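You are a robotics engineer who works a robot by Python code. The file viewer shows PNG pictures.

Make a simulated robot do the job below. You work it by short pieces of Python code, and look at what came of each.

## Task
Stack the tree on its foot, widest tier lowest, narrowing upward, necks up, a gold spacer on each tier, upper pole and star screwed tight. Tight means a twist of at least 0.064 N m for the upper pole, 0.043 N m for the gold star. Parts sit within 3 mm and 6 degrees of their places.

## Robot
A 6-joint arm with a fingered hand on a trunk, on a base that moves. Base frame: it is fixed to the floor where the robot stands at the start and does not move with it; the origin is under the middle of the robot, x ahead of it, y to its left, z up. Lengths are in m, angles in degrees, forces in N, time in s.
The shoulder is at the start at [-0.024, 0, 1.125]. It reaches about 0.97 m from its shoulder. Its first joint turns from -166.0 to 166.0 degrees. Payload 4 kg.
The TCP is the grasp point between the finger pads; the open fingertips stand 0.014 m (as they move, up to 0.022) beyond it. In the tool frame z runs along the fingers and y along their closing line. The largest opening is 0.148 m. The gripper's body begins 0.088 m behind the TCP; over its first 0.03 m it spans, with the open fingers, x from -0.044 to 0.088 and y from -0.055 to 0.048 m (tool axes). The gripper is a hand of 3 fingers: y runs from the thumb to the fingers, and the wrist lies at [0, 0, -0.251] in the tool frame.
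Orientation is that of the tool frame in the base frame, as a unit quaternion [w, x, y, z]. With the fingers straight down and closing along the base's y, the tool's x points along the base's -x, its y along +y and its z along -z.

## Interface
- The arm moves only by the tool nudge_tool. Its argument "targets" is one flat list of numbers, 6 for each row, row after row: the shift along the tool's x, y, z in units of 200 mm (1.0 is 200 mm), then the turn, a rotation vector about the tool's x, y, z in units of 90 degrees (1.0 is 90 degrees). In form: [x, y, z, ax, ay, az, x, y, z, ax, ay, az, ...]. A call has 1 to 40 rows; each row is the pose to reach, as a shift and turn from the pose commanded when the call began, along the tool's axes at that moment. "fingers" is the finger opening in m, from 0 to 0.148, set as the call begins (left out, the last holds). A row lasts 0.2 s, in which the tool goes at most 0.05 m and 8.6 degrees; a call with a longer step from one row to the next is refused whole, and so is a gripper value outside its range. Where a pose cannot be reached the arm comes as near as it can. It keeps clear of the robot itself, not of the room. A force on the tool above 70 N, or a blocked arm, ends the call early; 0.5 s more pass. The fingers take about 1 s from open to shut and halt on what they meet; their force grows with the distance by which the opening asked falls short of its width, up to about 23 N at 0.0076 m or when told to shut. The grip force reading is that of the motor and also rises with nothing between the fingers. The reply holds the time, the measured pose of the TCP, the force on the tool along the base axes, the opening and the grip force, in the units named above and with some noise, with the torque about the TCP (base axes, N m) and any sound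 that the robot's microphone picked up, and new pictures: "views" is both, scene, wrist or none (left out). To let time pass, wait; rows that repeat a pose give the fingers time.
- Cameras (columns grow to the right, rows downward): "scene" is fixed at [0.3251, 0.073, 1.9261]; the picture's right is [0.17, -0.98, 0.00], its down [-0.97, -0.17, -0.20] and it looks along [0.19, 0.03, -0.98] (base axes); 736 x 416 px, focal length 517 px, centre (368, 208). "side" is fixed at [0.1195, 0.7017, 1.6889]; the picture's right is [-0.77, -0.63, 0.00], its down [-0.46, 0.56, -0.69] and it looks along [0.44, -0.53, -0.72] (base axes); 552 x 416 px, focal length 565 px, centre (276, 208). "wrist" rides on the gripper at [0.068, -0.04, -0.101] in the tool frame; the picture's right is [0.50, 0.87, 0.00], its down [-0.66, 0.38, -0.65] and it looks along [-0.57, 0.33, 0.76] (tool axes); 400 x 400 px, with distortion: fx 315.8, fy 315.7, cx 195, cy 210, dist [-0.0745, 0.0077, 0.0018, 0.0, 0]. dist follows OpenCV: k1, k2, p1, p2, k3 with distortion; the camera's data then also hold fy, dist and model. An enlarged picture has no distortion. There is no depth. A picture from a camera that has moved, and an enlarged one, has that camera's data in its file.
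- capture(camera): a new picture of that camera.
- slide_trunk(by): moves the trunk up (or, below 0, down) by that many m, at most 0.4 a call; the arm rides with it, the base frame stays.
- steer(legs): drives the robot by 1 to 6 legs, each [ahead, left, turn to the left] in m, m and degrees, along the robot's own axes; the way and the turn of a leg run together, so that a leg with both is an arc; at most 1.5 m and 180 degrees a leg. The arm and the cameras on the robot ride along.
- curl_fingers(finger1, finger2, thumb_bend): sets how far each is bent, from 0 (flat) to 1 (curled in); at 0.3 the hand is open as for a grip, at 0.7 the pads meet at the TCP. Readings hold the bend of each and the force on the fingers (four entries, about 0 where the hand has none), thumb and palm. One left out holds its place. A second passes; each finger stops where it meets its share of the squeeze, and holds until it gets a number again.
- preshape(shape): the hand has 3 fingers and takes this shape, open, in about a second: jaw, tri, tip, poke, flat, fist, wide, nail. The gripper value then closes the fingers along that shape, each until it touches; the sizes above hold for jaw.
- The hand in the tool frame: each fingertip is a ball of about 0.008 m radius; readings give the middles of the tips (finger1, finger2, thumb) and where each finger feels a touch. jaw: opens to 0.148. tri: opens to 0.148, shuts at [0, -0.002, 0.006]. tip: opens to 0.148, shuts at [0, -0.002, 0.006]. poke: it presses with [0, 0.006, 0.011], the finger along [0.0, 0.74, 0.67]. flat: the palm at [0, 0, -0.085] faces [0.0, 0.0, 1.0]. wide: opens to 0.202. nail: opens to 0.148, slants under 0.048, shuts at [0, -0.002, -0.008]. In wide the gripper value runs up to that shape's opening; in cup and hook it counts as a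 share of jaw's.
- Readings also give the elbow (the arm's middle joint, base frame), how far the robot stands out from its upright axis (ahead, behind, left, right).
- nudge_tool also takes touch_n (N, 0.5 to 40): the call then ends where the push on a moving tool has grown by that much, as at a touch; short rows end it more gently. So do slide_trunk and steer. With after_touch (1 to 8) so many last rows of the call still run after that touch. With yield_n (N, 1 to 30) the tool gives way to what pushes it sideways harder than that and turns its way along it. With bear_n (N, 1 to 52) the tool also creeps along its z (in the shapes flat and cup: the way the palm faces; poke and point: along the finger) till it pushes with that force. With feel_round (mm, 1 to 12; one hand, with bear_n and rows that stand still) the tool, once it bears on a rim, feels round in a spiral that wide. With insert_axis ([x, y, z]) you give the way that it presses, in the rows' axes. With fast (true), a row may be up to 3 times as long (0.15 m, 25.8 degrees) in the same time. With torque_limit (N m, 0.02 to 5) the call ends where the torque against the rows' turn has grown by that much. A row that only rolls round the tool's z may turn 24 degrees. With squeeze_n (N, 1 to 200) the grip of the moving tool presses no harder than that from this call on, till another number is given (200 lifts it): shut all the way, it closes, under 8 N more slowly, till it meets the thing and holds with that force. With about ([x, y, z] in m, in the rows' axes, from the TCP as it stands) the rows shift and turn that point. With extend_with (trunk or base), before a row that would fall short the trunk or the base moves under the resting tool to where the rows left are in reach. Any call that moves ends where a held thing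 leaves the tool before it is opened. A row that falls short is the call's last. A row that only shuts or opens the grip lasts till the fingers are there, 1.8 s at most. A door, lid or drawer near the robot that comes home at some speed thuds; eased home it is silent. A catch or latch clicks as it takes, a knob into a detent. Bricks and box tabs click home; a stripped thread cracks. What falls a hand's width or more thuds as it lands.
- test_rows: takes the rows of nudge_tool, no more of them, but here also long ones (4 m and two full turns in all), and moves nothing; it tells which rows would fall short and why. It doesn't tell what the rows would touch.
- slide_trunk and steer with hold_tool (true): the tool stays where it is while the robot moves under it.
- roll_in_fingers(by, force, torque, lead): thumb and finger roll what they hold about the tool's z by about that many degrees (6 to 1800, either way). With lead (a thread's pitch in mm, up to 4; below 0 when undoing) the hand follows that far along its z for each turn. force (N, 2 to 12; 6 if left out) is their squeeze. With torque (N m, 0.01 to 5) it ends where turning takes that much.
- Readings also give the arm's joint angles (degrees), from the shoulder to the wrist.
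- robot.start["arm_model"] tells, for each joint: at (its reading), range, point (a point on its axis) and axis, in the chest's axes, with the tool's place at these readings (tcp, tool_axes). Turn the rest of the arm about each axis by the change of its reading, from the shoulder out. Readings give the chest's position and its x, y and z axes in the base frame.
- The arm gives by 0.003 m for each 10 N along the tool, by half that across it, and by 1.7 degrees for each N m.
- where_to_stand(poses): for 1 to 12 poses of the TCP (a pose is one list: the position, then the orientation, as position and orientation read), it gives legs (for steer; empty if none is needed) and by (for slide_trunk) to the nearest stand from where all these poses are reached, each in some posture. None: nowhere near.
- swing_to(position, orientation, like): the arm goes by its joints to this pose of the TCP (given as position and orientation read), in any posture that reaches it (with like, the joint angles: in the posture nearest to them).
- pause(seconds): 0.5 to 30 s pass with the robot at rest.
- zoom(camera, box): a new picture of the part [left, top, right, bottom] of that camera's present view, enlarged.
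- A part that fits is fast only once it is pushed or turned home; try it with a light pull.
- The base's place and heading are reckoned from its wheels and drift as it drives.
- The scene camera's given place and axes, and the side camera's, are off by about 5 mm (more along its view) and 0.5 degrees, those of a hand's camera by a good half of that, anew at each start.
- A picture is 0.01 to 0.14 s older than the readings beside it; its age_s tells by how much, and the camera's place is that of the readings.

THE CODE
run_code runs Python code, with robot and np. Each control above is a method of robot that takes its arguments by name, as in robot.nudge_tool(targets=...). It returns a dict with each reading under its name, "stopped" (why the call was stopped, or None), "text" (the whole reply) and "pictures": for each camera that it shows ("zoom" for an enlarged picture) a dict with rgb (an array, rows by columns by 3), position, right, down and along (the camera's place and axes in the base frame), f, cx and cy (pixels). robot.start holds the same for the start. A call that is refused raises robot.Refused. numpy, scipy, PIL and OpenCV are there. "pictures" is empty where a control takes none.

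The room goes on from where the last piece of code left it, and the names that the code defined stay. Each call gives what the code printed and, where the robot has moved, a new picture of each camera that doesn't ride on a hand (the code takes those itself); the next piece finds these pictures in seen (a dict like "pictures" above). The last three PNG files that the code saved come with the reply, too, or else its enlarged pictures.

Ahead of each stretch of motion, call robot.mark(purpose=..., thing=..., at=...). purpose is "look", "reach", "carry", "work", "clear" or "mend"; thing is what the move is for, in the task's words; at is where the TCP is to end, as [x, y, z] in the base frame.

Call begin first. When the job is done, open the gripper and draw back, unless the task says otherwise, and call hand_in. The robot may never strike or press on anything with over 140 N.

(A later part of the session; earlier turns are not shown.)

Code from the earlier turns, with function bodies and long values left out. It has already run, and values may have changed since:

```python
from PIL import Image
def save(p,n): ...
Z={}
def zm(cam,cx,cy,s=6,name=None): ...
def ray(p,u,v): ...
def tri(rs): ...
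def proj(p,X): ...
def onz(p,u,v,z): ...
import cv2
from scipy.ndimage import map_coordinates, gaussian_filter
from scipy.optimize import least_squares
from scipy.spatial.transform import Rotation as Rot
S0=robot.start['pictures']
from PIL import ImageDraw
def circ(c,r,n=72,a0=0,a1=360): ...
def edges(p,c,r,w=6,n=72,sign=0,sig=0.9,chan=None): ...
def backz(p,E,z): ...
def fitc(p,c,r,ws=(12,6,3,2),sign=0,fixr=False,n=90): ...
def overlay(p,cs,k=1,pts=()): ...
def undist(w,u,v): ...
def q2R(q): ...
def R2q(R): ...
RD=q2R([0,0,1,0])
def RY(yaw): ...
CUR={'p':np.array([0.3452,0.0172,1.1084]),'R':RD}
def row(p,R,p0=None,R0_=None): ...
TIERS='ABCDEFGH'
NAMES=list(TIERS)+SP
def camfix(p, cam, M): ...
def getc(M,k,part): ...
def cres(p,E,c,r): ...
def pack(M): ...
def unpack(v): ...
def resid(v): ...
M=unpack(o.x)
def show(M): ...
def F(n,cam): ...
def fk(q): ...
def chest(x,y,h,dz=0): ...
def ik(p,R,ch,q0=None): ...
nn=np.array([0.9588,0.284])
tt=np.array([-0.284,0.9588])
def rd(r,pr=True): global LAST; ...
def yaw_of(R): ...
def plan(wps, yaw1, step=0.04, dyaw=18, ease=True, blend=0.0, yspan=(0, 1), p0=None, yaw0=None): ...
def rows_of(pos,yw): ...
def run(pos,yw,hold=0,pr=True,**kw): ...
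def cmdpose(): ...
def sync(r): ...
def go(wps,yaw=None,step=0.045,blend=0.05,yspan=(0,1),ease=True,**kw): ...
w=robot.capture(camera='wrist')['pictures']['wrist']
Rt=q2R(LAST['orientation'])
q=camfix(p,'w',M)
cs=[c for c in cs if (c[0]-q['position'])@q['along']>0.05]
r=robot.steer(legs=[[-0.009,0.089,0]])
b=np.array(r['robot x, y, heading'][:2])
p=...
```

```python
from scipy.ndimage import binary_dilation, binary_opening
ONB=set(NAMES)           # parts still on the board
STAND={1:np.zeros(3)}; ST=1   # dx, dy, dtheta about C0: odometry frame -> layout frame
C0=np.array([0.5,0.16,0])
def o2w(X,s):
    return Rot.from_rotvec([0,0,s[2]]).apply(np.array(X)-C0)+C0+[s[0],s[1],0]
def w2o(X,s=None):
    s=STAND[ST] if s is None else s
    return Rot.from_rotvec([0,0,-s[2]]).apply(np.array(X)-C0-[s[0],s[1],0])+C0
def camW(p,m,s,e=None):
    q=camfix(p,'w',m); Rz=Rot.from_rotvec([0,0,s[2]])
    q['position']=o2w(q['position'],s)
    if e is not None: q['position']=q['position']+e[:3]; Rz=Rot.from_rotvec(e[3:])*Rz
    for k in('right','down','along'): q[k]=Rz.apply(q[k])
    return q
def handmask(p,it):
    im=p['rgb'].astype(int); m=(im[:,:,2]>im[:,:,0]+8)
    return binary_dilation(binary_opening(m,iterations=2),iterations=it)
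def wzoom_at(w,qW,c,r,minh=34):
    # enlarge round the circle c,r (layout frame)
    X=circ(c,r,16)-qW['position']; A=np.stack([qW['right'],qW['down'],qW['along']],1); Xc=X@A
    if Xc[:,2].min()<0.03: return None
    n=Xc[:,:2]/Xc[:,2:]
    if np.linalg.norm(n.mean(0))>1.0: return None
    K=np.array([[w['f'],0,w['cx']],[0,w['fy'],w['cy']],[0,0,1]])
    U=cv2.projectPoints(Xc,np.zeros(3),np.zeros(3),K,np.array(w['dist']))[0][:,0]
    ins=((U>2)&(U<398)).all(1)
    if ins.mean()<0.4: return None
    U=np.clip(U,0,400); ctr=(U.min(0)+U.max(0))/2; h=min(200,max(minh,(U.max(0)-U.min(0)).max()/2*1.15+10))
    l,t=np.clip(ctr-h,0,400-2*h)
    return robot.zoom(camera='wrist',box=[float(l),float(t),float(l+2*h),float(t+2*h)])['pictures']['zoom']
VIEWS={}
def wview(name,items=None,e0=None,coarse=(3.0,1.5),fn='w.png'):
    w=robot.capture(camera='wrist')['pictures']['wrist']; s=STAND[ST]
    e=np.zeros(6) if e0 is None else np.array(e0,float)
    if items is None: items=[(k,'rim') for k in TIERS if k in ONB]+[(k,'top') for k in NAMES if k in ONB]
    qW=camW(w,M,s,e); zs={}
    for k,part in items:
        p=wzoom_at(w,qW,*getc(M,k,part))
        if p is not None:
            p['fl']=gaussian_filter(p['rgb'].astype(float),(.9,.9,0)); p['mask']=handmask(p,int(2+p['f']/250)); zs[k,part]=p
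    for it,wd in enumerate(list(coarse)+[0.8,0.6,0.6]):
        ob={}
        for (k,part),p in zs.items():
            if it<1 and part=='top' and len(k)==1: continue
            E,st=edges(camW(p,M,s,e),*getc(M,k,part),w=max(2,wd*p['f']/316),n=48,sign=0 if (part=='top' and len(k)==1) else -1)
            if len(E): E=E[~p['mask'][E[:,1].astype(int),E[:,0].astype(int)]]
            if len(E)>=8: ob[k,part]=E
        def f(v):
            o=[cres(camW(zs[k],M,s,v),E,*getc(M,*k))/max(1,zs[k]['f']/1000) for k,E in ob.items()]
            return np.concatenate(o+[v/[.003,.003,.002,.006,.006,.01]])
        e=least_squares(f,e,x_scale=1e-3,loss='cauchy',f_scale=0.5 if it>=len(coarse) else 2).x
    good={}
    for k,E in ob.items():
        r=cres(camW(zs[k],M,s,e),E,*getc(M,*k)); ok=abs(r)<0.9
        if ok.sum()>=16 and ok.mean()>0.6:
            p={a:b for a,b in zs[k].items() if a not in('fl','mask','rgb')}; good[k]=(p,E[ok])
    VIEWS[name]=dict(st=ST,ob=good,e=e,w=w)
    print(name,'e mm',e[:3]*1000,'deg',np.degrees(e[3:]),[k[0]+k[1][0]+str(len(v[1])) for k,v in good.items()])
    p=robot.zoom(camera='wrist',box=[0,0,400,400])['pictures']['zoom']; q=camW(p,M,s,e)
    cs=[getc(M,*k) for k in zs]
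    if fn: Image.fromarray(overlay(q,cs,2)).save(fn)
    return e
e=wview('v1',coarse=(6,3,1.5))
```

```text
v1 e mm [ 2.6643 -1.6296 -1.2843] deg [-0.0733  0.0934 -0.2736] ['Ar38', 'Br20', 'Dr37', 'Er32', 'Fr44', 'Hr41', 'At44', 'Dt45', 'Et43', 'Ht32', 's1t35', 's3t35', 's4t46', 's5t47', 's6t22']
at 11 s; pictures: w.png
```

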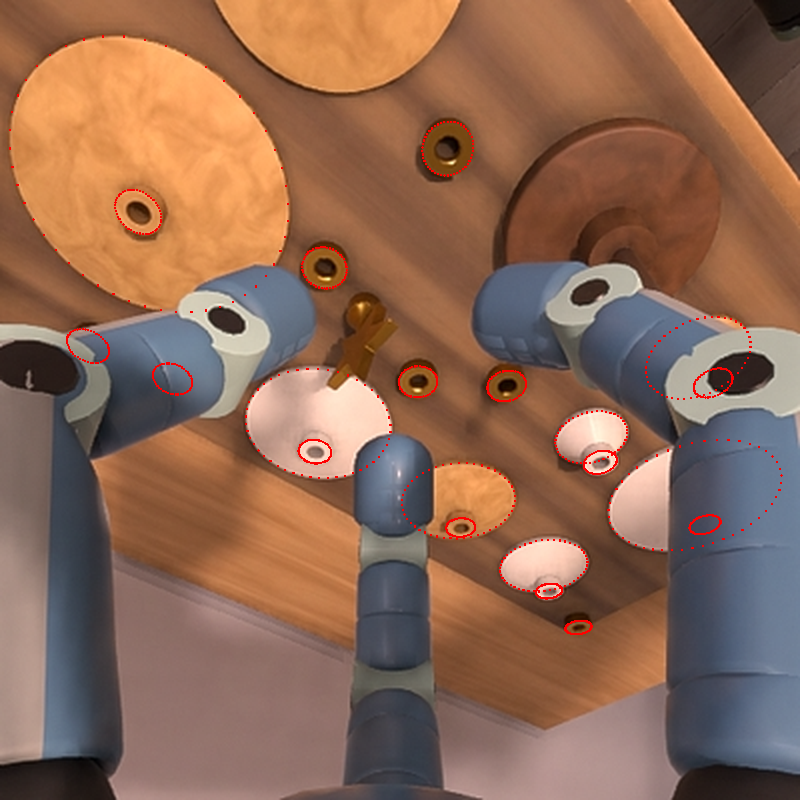

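```python
p=robot.zoom(camera='wrist',box=[100,100,320,320])['pictures']['zoom']
Rt=q2R(LAST['orientation']); P=np.array(LAST['position']); tips=np.array(LAST['fingertips']); print(tips)
print(Rt.inv().apply(p['position']-P))
q=camfix(p,'w',M); X=P+Rt.apply(tips); U=proj(q,X); 
im=Image.fromarray(p['rgb']).resize((1000,1000),Image.LANCZOS); d=ImageDraw.Draw(im)
for u,x in zip(U,X):
    rr=0.008*q['f']/((x-q['position'])@q['along'])*2.5; u=u*2.5
    d.ellipse([u[0]-rr,u[1]-rr,u[0]+rr,u[1]+rr],outline=(255,0,0)); d.ellipse([u[0]-2,u[1]-2,u[0]+2,u[1]+2],fill=(255,0,0))
im.save('w.png')
p=zm('side',325,100,6); q=camfix(p,'side',M); e=VIEWS['v1']['e']
cW=VIEWS['v1']['w']['position']
XW=Rot.from_rotvec([0,0,e[5]]).apply(X-cW)+cW+e[:3]
im=Image.fromarray(p['rgb']).resize((1104,832),Image.LANCZOS); d=ImageDraw.Draw(im)
for u,x in zip(proj(q,XW),XW):
    rr=0.008*q['f']/((x-q['position'])@q['along'])*2; u=u*2
    d.ellipse([u[0]-rr,u[1]-rr,u[0]+rr,u[1]+rr],outline=(255,0,0)); d.ellipse([u[0]-2,u[1]-2,u[0]+2,u[1]+2],fill=(255,0,0))
im.save('s.png')
```

```text
[[ 0.0246  0.0141  0.0058]
 [-0.0244  0.0147  0.0055]
 [ 0.0002 -0.028   0.0058]]
[ 0.0675 -0.0379 -0.1035]
at 11 s; pictures: w.png, s.png
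```

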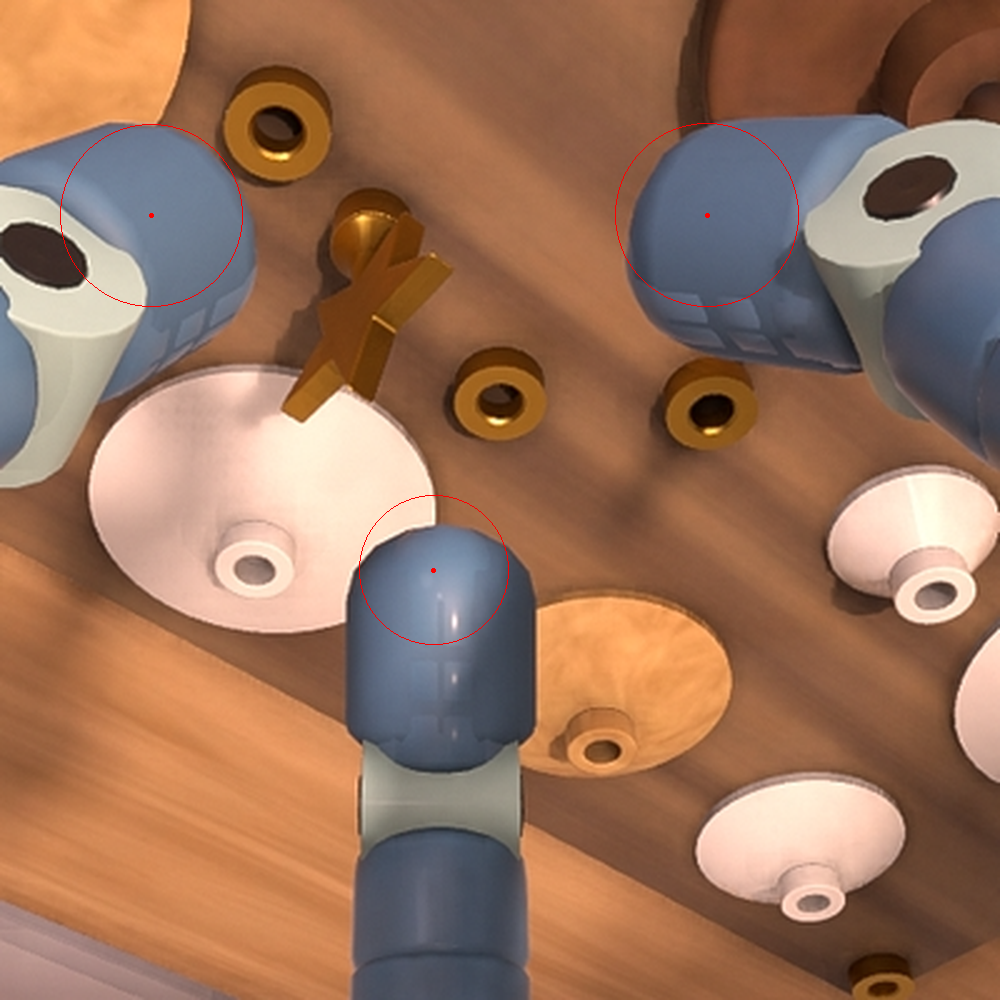

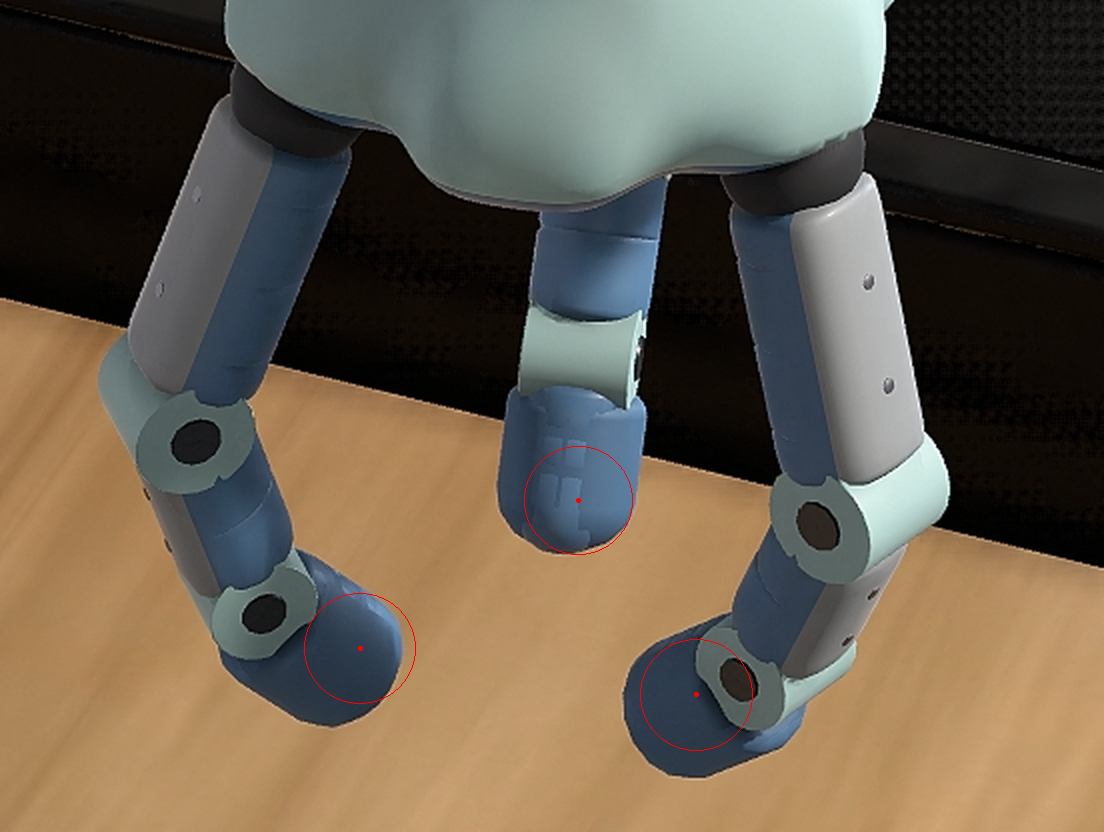

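```python
w0=S0['wrist']; A0=np.stack([w0['right'],w0['down'],w0['along']],1); U_,_,V_=np.linalg.svd(A0); A0=U_@V_
AMNT=RD.inv().as_matrix()@A0; MNT=np.array([0.0675,-0.0379,-0.101])
def tool_from_cam(w):
    A=np.stack([w['right'],w['down'],w['along']],1); U,_,Vt=np.linalg.svd(A); R=Rot.from_matrix(U@Vt@AMNT.T)
    return np.array(w['position'])-R.apply(MNT),R
def now():
    return tool_from_cam(robot.capture(camera='wrist')['pictures']['wrist'])
def cmd_now():
    # commanded position to about 0.2 mm, by dithering test_rows (no motion)
    import re,ast
    tips=np.array(LAST['fingertips']); out=[]
    for d in (0,0.00025,0.0005,0.00075):
        t=robot.test_rows(targets=row(CUR['p']+d,CUR['R']))['text']
        X=np.array(ast.literal_eval(t.split('(base frame):')[1].strip()))
        out.append((X-CUR['R'].apply(tips)).mean(0)-d)
    return np.mean(out,0)
pn,Rn=now(); print('now',pn,(Rn*RD.inv()).as_euler('zyx',degrees=True),'cmd',cmd_now(),'CUR',CUR['p'])
e=VIEWS['v1']['e']; c=np.array(VIEWS['v1']['w']['position'])
STAND[1]=np.r_[(e[:3]+np.cross([0,0,e[5]],C0-c))[:2],e[5]]; VIEWS['v1']['e']=np.array([0,0,e[2],e[3],e[4],0]); print(STAND)
CUR['p']=cmd_now()
tA=w2o(np.r_[M['xy']['A'],0.9]); print(tA)
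r=go([[tA[0],tA[1],1.02],[tA[0],tA[1],0.935]],yaw=30,blend=0.12,fingers=0.036,hold=1)
pn,Rn=now(); print('now',pn,(Rn*RD.inv()).as_euler('zyx',degrees=True))
e=wview('v2')
```

```text
now [0.5619 0.0411 1.1034] [26.9053 -0.1134 -0.1147] cmd [0.5628 0.0407 1.1012] CUR [0.5619 0.0409 1.1007]
{1: array([ 0.0035, -0.0015, -0.0048])}
[0.6993 0.0035 0.9   ]
t 12.6 p [0.6972 0.0049 0.9328] yaw/tilt [30.13  0.17  0.19] cmd [0.6993 0.0035 0.935 ] F [-0.8, -0.3, 1.0] T [0.01, 0.0, -0.02] w 0.0362 gf 0.0  
now [0.6985 0.0044 0.9342] [30.0304  0.0912  0.2632]
v2 e mm [-0.1059  0.302  -0.6227] deg [0.0156 0.0564 0.0878] ['Ar27', 'Dr37', 'Er19', 'At22', 's7t48', 's8t48']
at 13 s; pictures: scene, side, w.png
```

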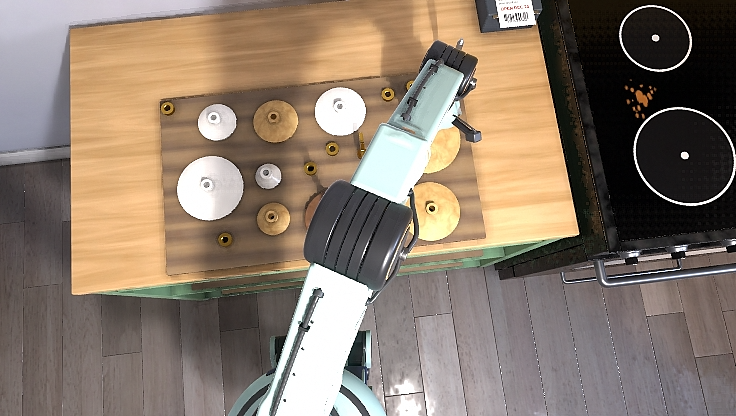

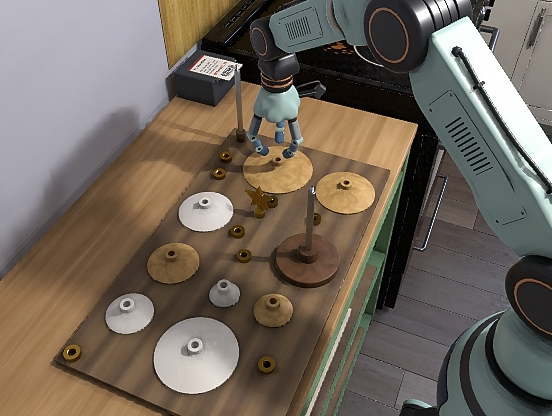

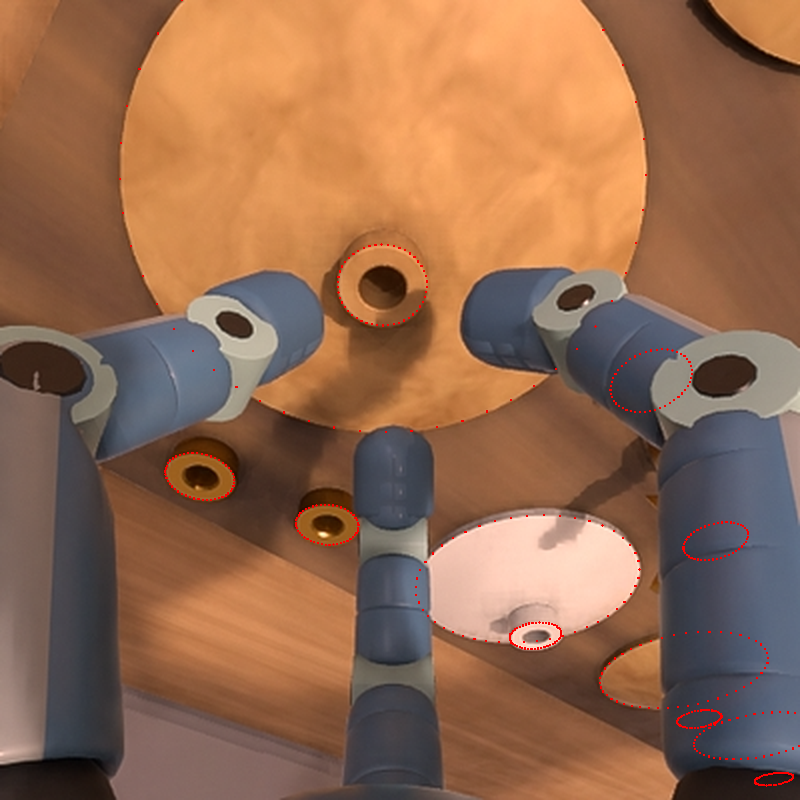

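```python
a=zm('side',277,148,6); Z['k_side']=a
Image.fromarray(a['rgb']).resize((1104,832),Image.LANCZOS).save('s.png')
b=robot.zoom(camera='wrist',box=[0,0,400,400])['pictures']['zoom']; Z['k_w']=b
b2=robot.zoom(camera='wrist',box=[90,100,310,320])['pictures']['zoom']; Z['k_w2']=b2
Image.fromarray(b2['rgb']).resize((1000,1000),Image.LANCZOS).save('w.png')
print(LAST['fingertips'])
```

```text
[[0.0216, 0.0135, 0.0057], [-0.0223, 0.0124, 0.0066], [0.0001, -0.0259, 0.0061]]
at 13 s; pictures: s.png, w.png
```

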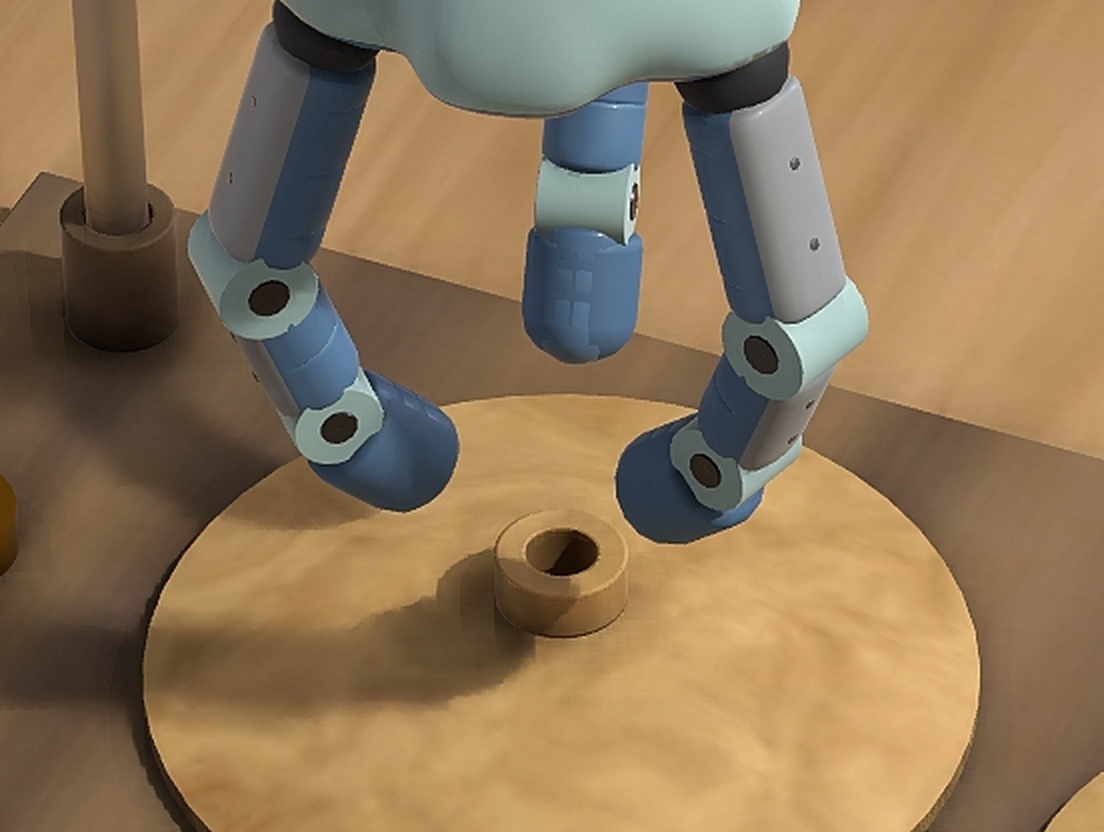

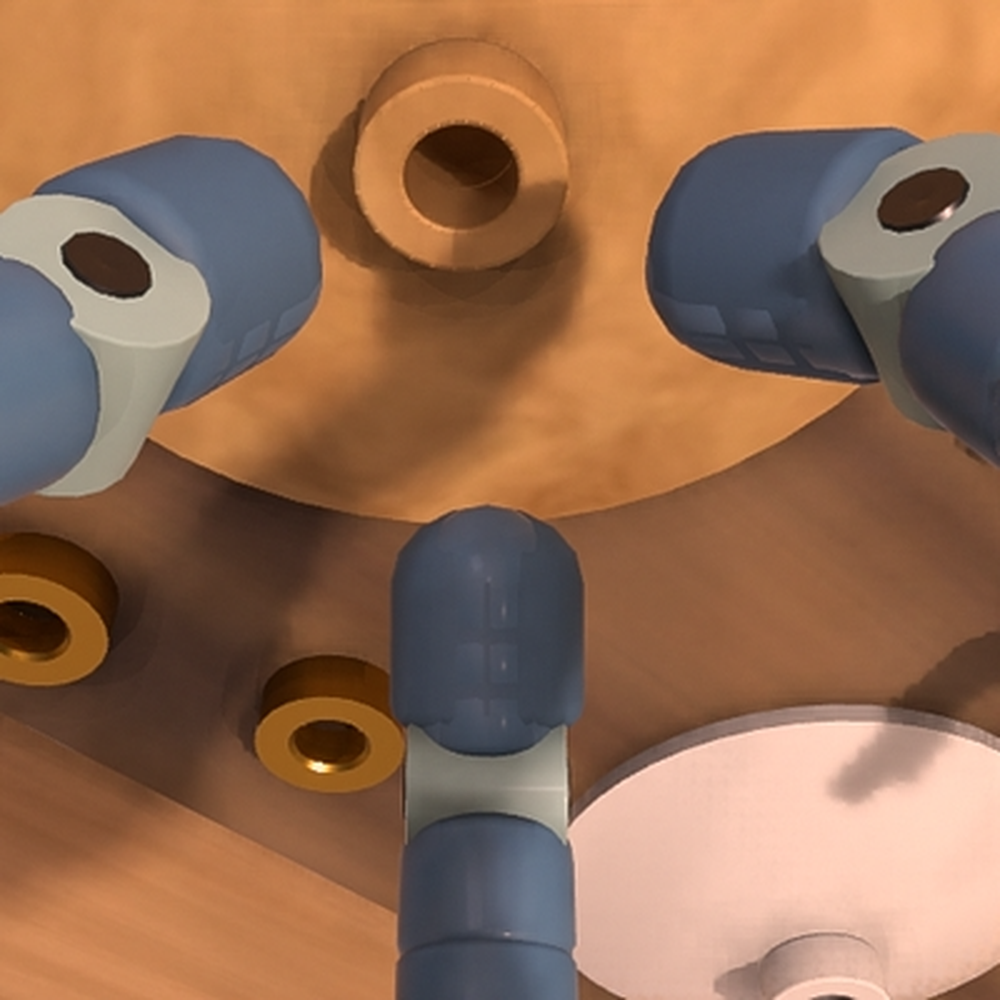

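```python
e=VIEWS['v2']['e']; s=STAND[1]
qs=camfix(Z['k_side'],'side',M); qw=camW(Z['k_w2'],M,s,e); qf=camW(Z['k_w'],M,s,e)
pn,Rn=now(); PW=o2w(pn,s); RW=Rot.from_rotvec([0,0,s[2]])*Rn
def screw(az,r,z,w):
    a=np.radians(az); return np.array([r*np.cos(a)-w*np.sin(a),r*np.sin(a)+w*np.cos(a),z])
def f(v):
    d=v[:3]; k1=v[3:6]; k2=v[6:9]; kt=v[9:11]
    X=lambda az,k,sg:PW+RW.apply(d+screw(az,k[0],k[1],sg*k[2]))
    T=np.r_[kt,k1[2]]
    o=[(proj(qs,X(150,k1,-1))[0]*2-[338.5,427.5])/2,(proj(qs,X(30,k1,1))[0]*2-[705.5,470.5])/2,(proj(qs,X(150,k2,-1))[0]*2-[268.5,297.5])/2,(proj(qs,X(30,k2,1))[0]*2-[760.5,354.5])/2,
       (proj(qs,X(-90,T,1))[0]*2-[634,203])/3,
       (proj(qw,X(30,k1,-1))[0]*2.5-[923.5,199.5])/4,(proj(qw,X(-90,T,1))[0]*2.5-[106.5,264.5])/4,(proj(qw,X(150,k1,1))[0]*2.5-[404,790])/[4,10],(proj(qw,X(150,k1,-1))[0]*2.5-[570,790])/[4,10],
       (proj(qf,X(30,k2,-1))[0]*2-[724.5,376.5])/3,[d[2]/1e-4]]
    return np.concatenate(o)
o=least_squares(f,[0,0,0,.036,-.008,.008,.05,-.035,.009,.036,-.008],x_scale=1e-3); print(o.x*1000,np.round(o.fun,1))
G0=o.x[:3].copy()
tips=np.array([screw(a,0.026,0.006,0) for a in (30,150,-90)])+G0
for q,k,n in((qs,2,'s.png'),(qw,2.5,'w.png')):
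    im=Image.fromarray(q['rgb']).resize((int(q['rgb'].shape[1]*k),int(q['rgb'].shape[0]*k)),Image.LANCZOS); d=ImageDraw.Draw(im)
    XW=PW+RW.apply(tips)
    for u,x in zip(proj(q,XW),XW):
        rr=0.008*q['f']/((x-q['position'])@q['along'])*k; u=u*k
        d.ellipse([u[0]-rr,u[1]-rr,u[0]+rr,u[1]+rr],outline=(255,0,0)); d.ellipse([u[0]-2,u[1]-2,u[0]+2,u[1]+2],fill=(255,0,0))
    for z in (M['zt'],M['zt']-0.010):
        for u in proj(q,circ(np.r_[M['xy']['A'],z],0.012,40))*k: d.ellipse([u[0]-1,u[1]-1,u[0]+1,u[1]+1],fill=(0,255,0))
    im.save(n)
print('grip centre W',PW+RW.apply(G0),'A',M['xy']['A'])
```

```text
[ -1.5902   2.7306   0.      41.5338  -8.5949   8.563   53.2473 -40.4647   9.1376  36.322  -13.138 ] [-0.   0.4 -0.3 -0.1  0.2  0.5  0.2 -0.4 -0.1 -0.4 -0.   0.   0.3 -0.3  0.1  0.4 -0.7  0.5  0.1  0.   0. ]
grip centre W [0.7013 0.005  0.9343] A [0.7021 0.001 ]
at 13 s; pictures: s.png, w.png
```

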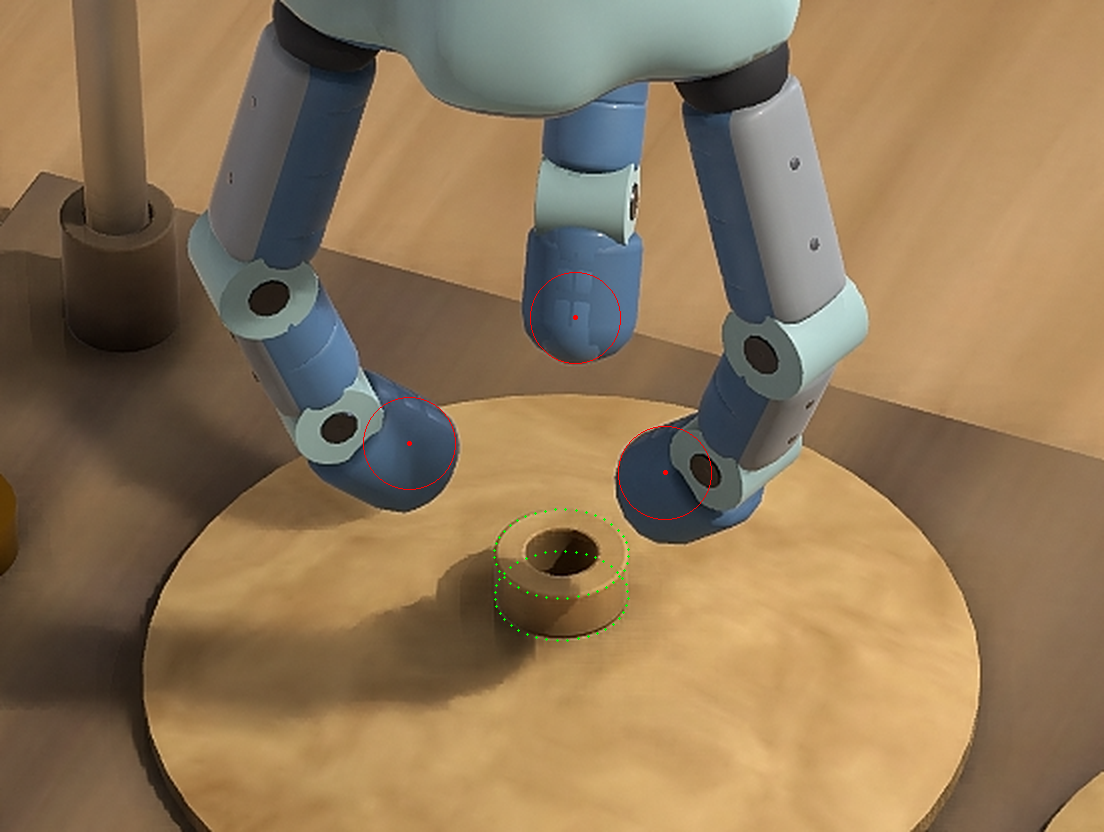

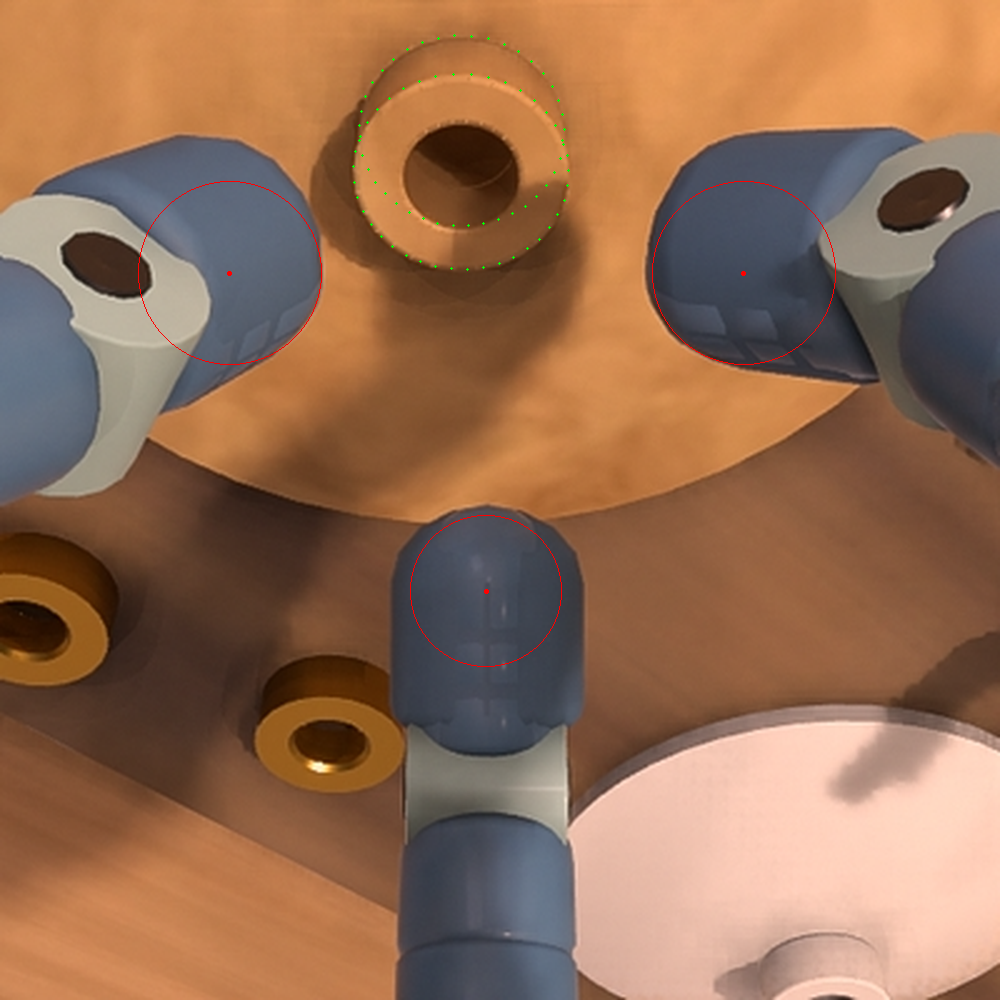

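```python
M['wrist']=M['wrist'].copy(); M['wrist'][:3]+=AMNT.T@(-G0)
STAND[1]=STAND[1]+np.r_[RW.apply(G0)[:2],0]
e=wview('v2',fn=None)
STAND[1][:2]+=e[:2]; print(STAND)
def aim(XW,yaw=None,gain=1.0):
    # command that brings the tool to layout point XW, allowing for the present gap between command and pose
    pn,Rn=now(); gap=pn-CUR['p']
    return w2o(XW)-gain*gap
tA=aim(np.r_[M['xy']['A'],0.8958]); print(tA)
r=go([tA],fingers=0.031,step=0.02,hold=1)
pn,Rn=now(); print('now W',o2w(pn,STAND[ST]),M['xy']['A'],r['finger forces'])
p=robot.zoom(camera='wrist',box=[110,110,290,290])['pictures']['zoom']; Image.fromarray(p['rgb']).resize((800,800),Image.LANCZOS).save('w.png')
zm('side',277,155,6,'s')
```

```text
v2 e mm [-0.124   0.2989 -0.617 ] deg [0.0159 0.0512 0.0883] ['Ar27', 'Dr37', 'Er19', 's7t48', 's8t48']
{1: array([ 0.0034,  0.0019, -0.0048])}
[ 0.7002 -0.0009  0.8966]
t 13.5 p [0.6998 0.0001 0.8965] yaw/tilt [30.13  0.17  0.19] cmd [ 0.7002 -0.0009  0.8966] F [-0.3, -0.1, -0.1] T [-0.02, -0.01, 0.0] w 0.0312 gf 0.1  
now W [ 0.7027 -0.0002  0.8976] [0.7021 0.001 ] [0.0, 0.0, 0.0, 0.1, 0.1, 0.1]
at 14 s; pictures: scene, side, w.png, s.png
```

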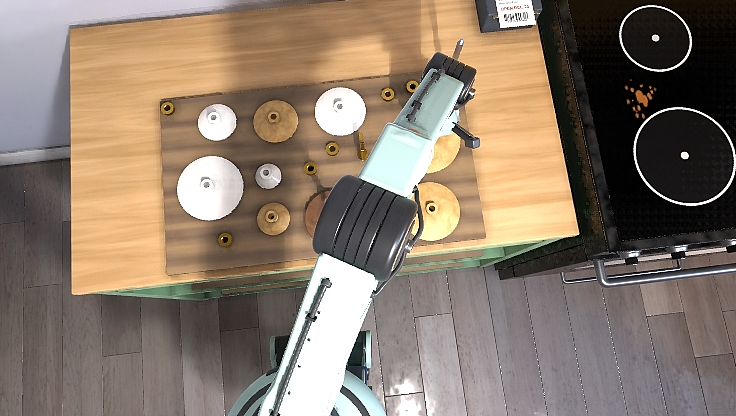

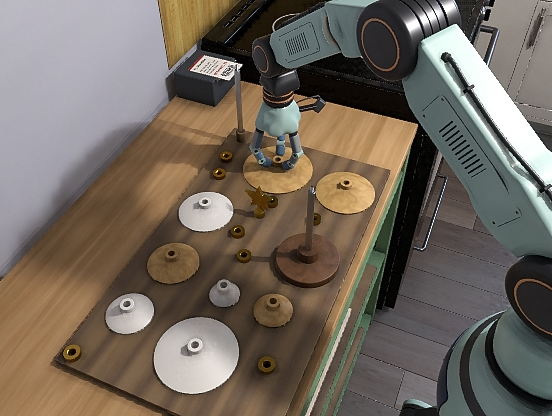

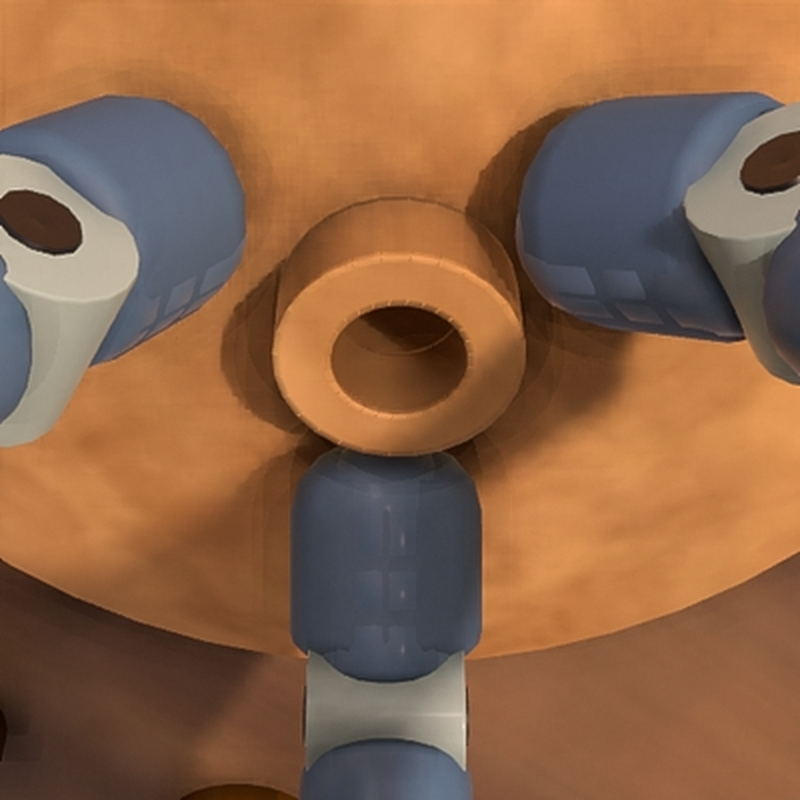

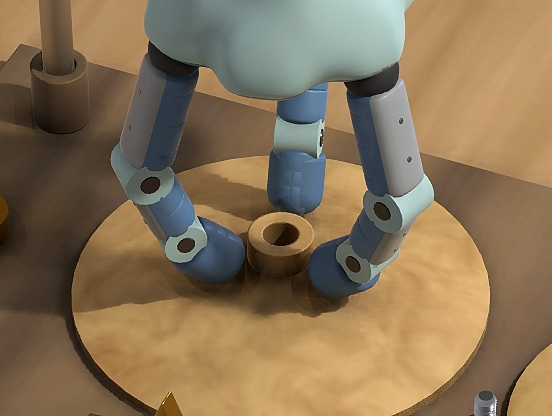

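```python
pn,Rn=now(); print(pn,CUR['p'],cmd_now())
tA=aim(np.r_[M['xy']['A'],0.8956]); print(tA)
r=run([tA],[30],hold=3,fingers=0.0,squeeze_n=16)
print(r['text'])
pn,Rn=now(); print('now W',o2w(pn,STAND[ST]),M['xy']['A'])
p=robot.zoom(camera='wrist',box=[110,110,290,290])['pictures']['zoom']; Image.fromarray(p['rgb']).resize((800,800),Image.LANCZOS).save('w.png')
zm('side',277,155,6,'s')
```

```text
[ 0.7001 -0.0011  0.8976] [ 0.7002 -0.0009  0.8966] [ 0.6997 -0.0003  0.8967]
[0.6995 0.0003 0.8945]
t 14.8 p [0.6967 0.0004 0.8979] yaw/tilt [30.13  0.53  0.21] cmd [0.6995 0.0003 0.8945] F [-3.4, 0.6, 9.8] T [0.02, 0.27, 0.02] w 0.0168 gf 1.0  
t: 14.8
position: [0.6967, 0.0004, 0.8979]
orientation: [-0.004, -0.26, 0.966, 0.003]
wrist_force: [-3.4, 0.6, 9.8]
mean force: [-1.23, 1.28, 8.21]
ft_torque: [0.02, 0.27, 0.02]
grip_width: 0.0168
grip_force: 1.0
shape: tip
bend: [0.64, 0.63, 0.64]
finger forces: [12.0, 1.8, 0.1, 0.0, 0.7, 0.0]
fingertips: [[0.0146, 0.008, 0.0078], [-0.0167, 0.009, 0.0067], [0.0003, -0.0198, 0.0061]]
touch: [[0.0129, 0.0078, 0.0176], [-0.0108, 0.0051, 0.0068], [0.0011, -0.013, 0.0067]]
joint angles: [27.6, 45.1, 0.0, 75.3, 4.6, 53.4, -136.7]
elbow: [0.4132, 0.0797, 1.3271]
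joints allow a turn about the tool's z of: [310.0, -30.0]
trunk travel left (down, up): [-0.275, 0.042]
robot x, y, heading: [0.126, 0.1519, 13.5]
stands out: [0.581, 0.279, 0.349, 0.362]
chest position: [0.0709, 0.1393, 1.1303]
chest axes: [[0.9639, 0.2316, -0.1312], [-0.2337, 0.9723, -0.0005], [0.1275, 0.0311, 0.9914]]
stops so far: 1
now W [0.7018 0.0021 0.9003] [0.7021 0.001 ]
at 15 s; pictures: scene, side, w.png, s.png
```

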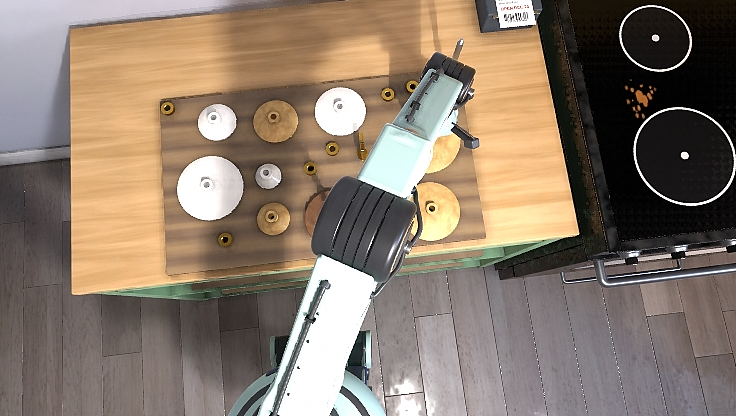

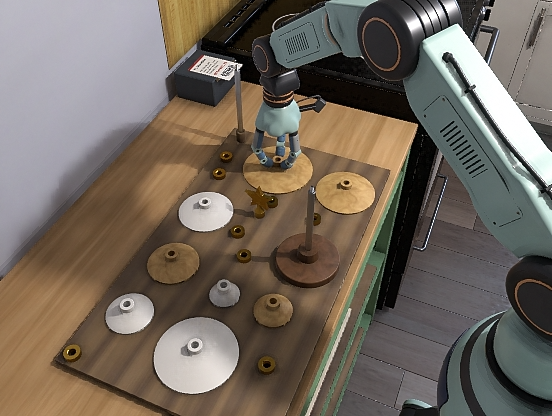

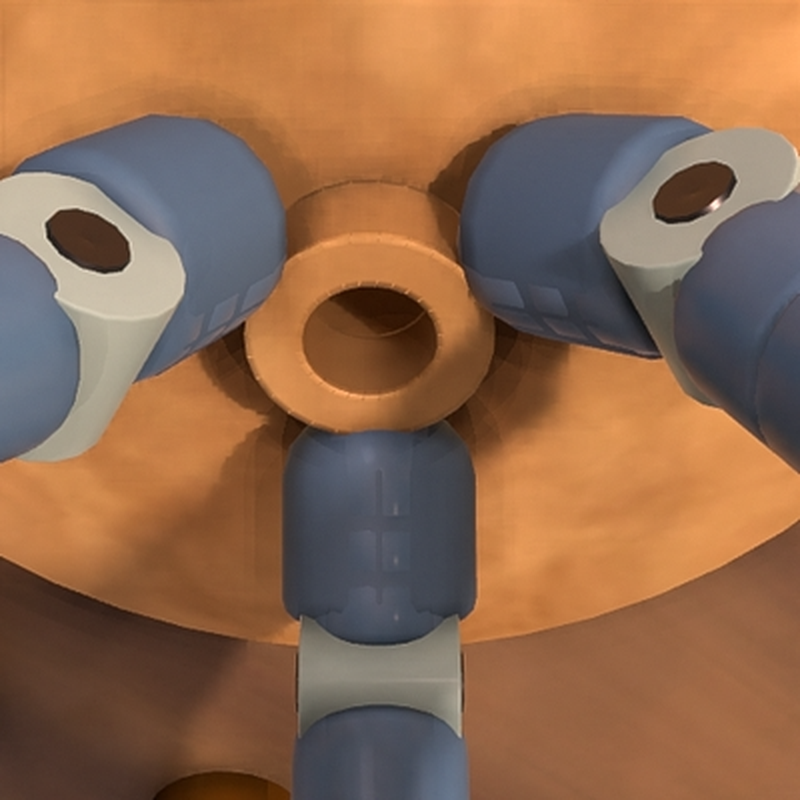

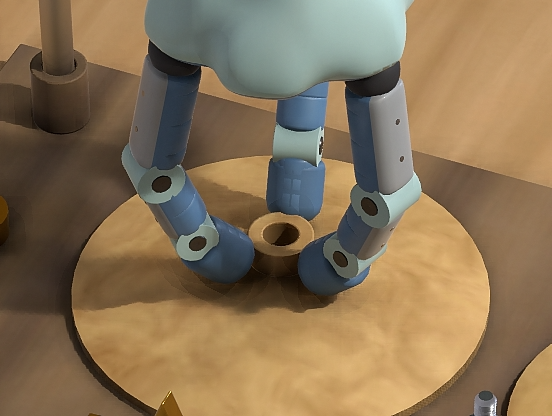

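```python
def camT(p):
    # the picture's camera in the tool frame
    q=camfix(p,'w',M); pn,Rn=tool_from_cam(p)
    q['position']=Rn.inv().apply(q['position']-pn)
    for k in('right','down','along'): q[k]=Rn.inv().apply(q[k])
    return q
def circ3(c,r,tilt,n=60):
    return c+Rot.from_rotvec([tilt[0],tilt[1],0]).apply(circ([0,0,0],r,n))
def tipped(q,c,tilt):
    # camera as seen from a frame at c, tilted
    R=Rot.from_rotvec([tilt[0],tilt[1],0]).inv(); o=dict(q); o['position']=R.apply(q['position']-c)
    for k in('right','down','along'): o[k]=R.apply(q[k])
    return o
RB=0.0067
def held(kind,z0=0.005,fn='w.png',c0=(0,0)):
    # pose of the held part's top in the tool frame: centre, tilt
    p=robot.zoom(camera='wrist',box=[135,125,255,245])['pictures']['zoom']; pf=robot.zoom(camera='wrist',box=[0,0,400,400])['pictures']['zoom']
    qs=[camT(p),camT(pf)]
    for q in qs: q['fl']=gaussian_filter(q['rgb'].astype(float),(.9,.9,0)); q['mask']=handmask(q,4)
    cs=[(0,0.0,M['rn'],0),(0,0.0,RB,0),(1,M['zt']-M['zr'],M['r'][kind],-1)] if len(kind)==1 else [(0,0.0,M['rs'],0),(0,0.0,0.0077,0)]
    v=np.array([c0[0],c0[1],z0,0,0])
    for wd in (16,10,6,3,2,2):
        ob=[]
        for i,dz,r,sg in cs:
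            E,st=edges(tipped(qs[i],v[:3],v[3:]),np.array([0,0,dz]),r,w=wd if i==0 else max(2,wd/2),n=72,sign=sg)
            if len(E): E=E[~qs[i]['mask'][E[:,1].astype(int),E[:,0].astype(int)]]
            ob.append(E)
        f=lambda u:np.concatenate([cres(tipped(qs[i],u[:3],u[3:]),E,np.array([0,0,dz]),r) for (i,dz,r,sg),E in zip(cs,ob) if len(E)]+[u[3:]/0.02])
        o=least_squares(f,v,x_scale=1e-3,loss='cauchy',f_scale=max(0.5,wd/5)); v=o.x
    print('held',kind,'top mm',v[:3]*1000,'tilt',np.degrees(v[3:]),'inl',round((abs(o.fun)<1).mean(),2),[len(E) for E in ob])
    if fn: Image.fromarray(np.hstack([overlay(tipped(qs[j],v[:3],v[3:]),[(np.array([0,0,dz]),r) for i,dz,r,sg in cs],1.6) for j in (0,1)])).save(fn)
    return v
v=held('A',0.0075)
r=rd(robot.pause(seconds=0.5)); print({k:r[k] for k in('finger forces','fingertips','touch','mean force') if k in r})
```

```text
held A top mm [-1.4809 -1.3897  6.0065] tilt [ 0.6304 -0.1524] inl 0.88 [37, 36, 48]
t 15.3 p [0.6976 0.0031 0.898 ] yaw/tilt [30.27  0.67  0.29] cmd [0.6995 0.0003 0.8945] F [-5.3, 2.6, 8.9] T [0.01, 0.2, 0.05] w 0.0175 gf 15.9  
{'finger forces': [21.8, 13.9, 0.0, 0.1, 13.5, 0.1], 'fingertips': [[0.0127, 0.0072, 0.0067], [-0.0146, 0.0092, 0.0065], [0.0002, -0.0178, 0.0052]], 'touch': [[0.0094, 0.0047, 0.0115], [-0.0108, 0.0051, 0.0066], [0.0004, -0.0128, 0.0056]], 'mean force': [-4.76, 1.05, 9.12]}
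at 15 s; pictures: scene, side, w.png
```

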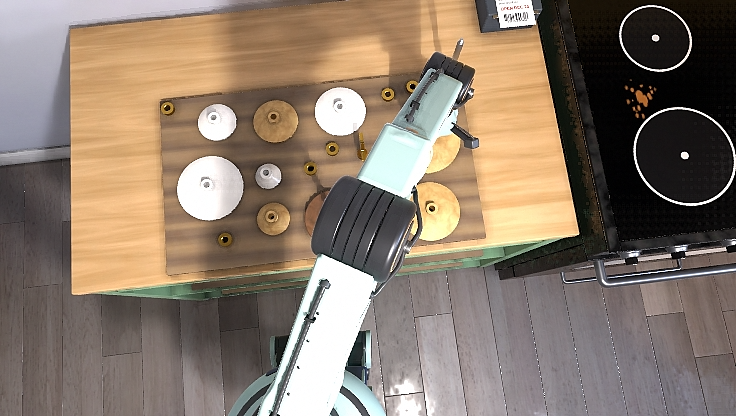

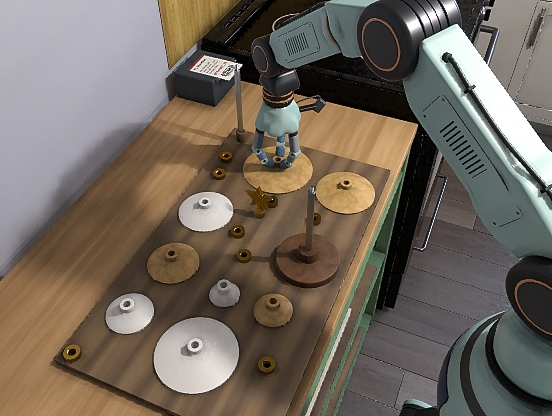

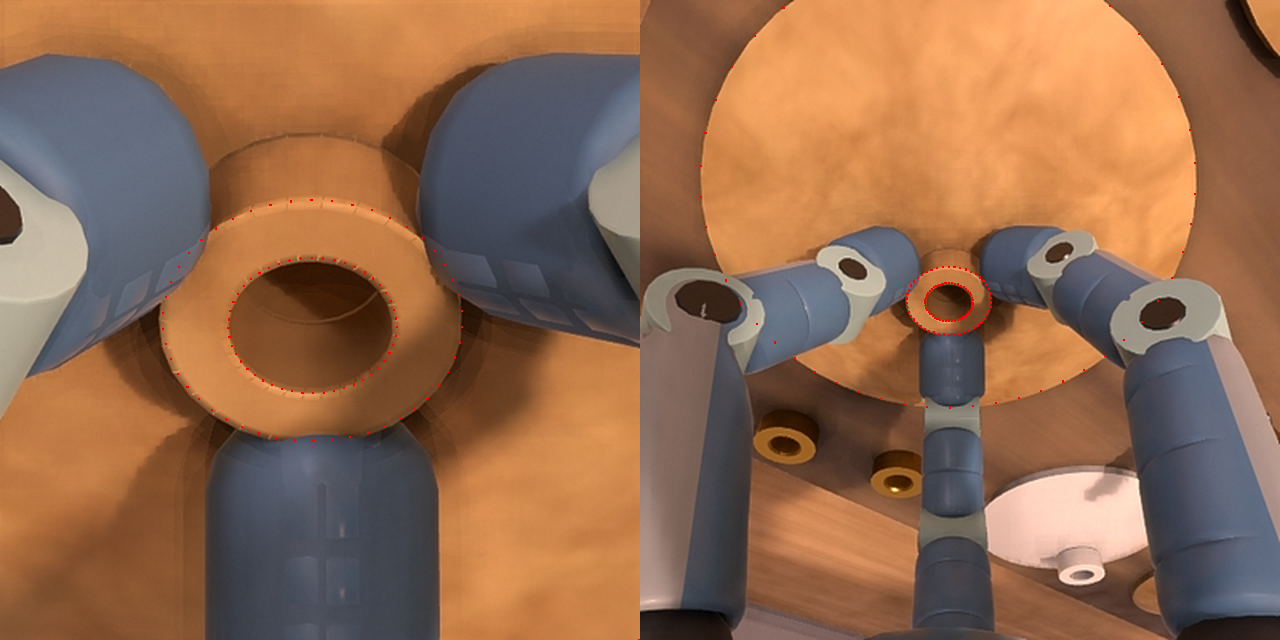

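```python
robot.mark(purpose='carry',thing='widest tier',at=[0.493,0.160,0.985])
p0=CUR['p'].copy()
r=run([p0+[0,0,z] for z in (0.005,0.012,0.02,0.028)],[30]*4,hold=1)
print({k:r[k] for k in('finger forces','fingertips','touch','mean force') if k in r})
v=held('A',0.006); zm('side',277,145,6,'s')
```

```text
t 16.8 p [0.6987 0.0018 0.9221] yaw/tilt [30.13  0.2   0.3 ] cmd [0.6995 0.0003 0.9225] F [0.0, -0.7, -1.9] T [0.01, 0.0, 0.03] w 0.0168 gf 15.9  
{'finger forces': [13.9, 14.4, 0.0, 0.1, 17.8, 0.0], 'fingertips': [[0.0101, 0.0067, 0.0061], [-0.0144, 0.0068, 0.0057], [0.0011, -0.0189, 0.0061]], 'touch': [[0.0067, 0.0026, 0.0071], [-0.0121, 0.0035, 0.0063], [-0.0007, -0.0133, 0.0066]]}
held A top mm [ 2.9832 -0.5139  4.6408] tilt [ 2.4277 -3.8644] inl 0.81 [13, 13, 24]
at 17 s; pictures: scene, side, w.png, s.png
```

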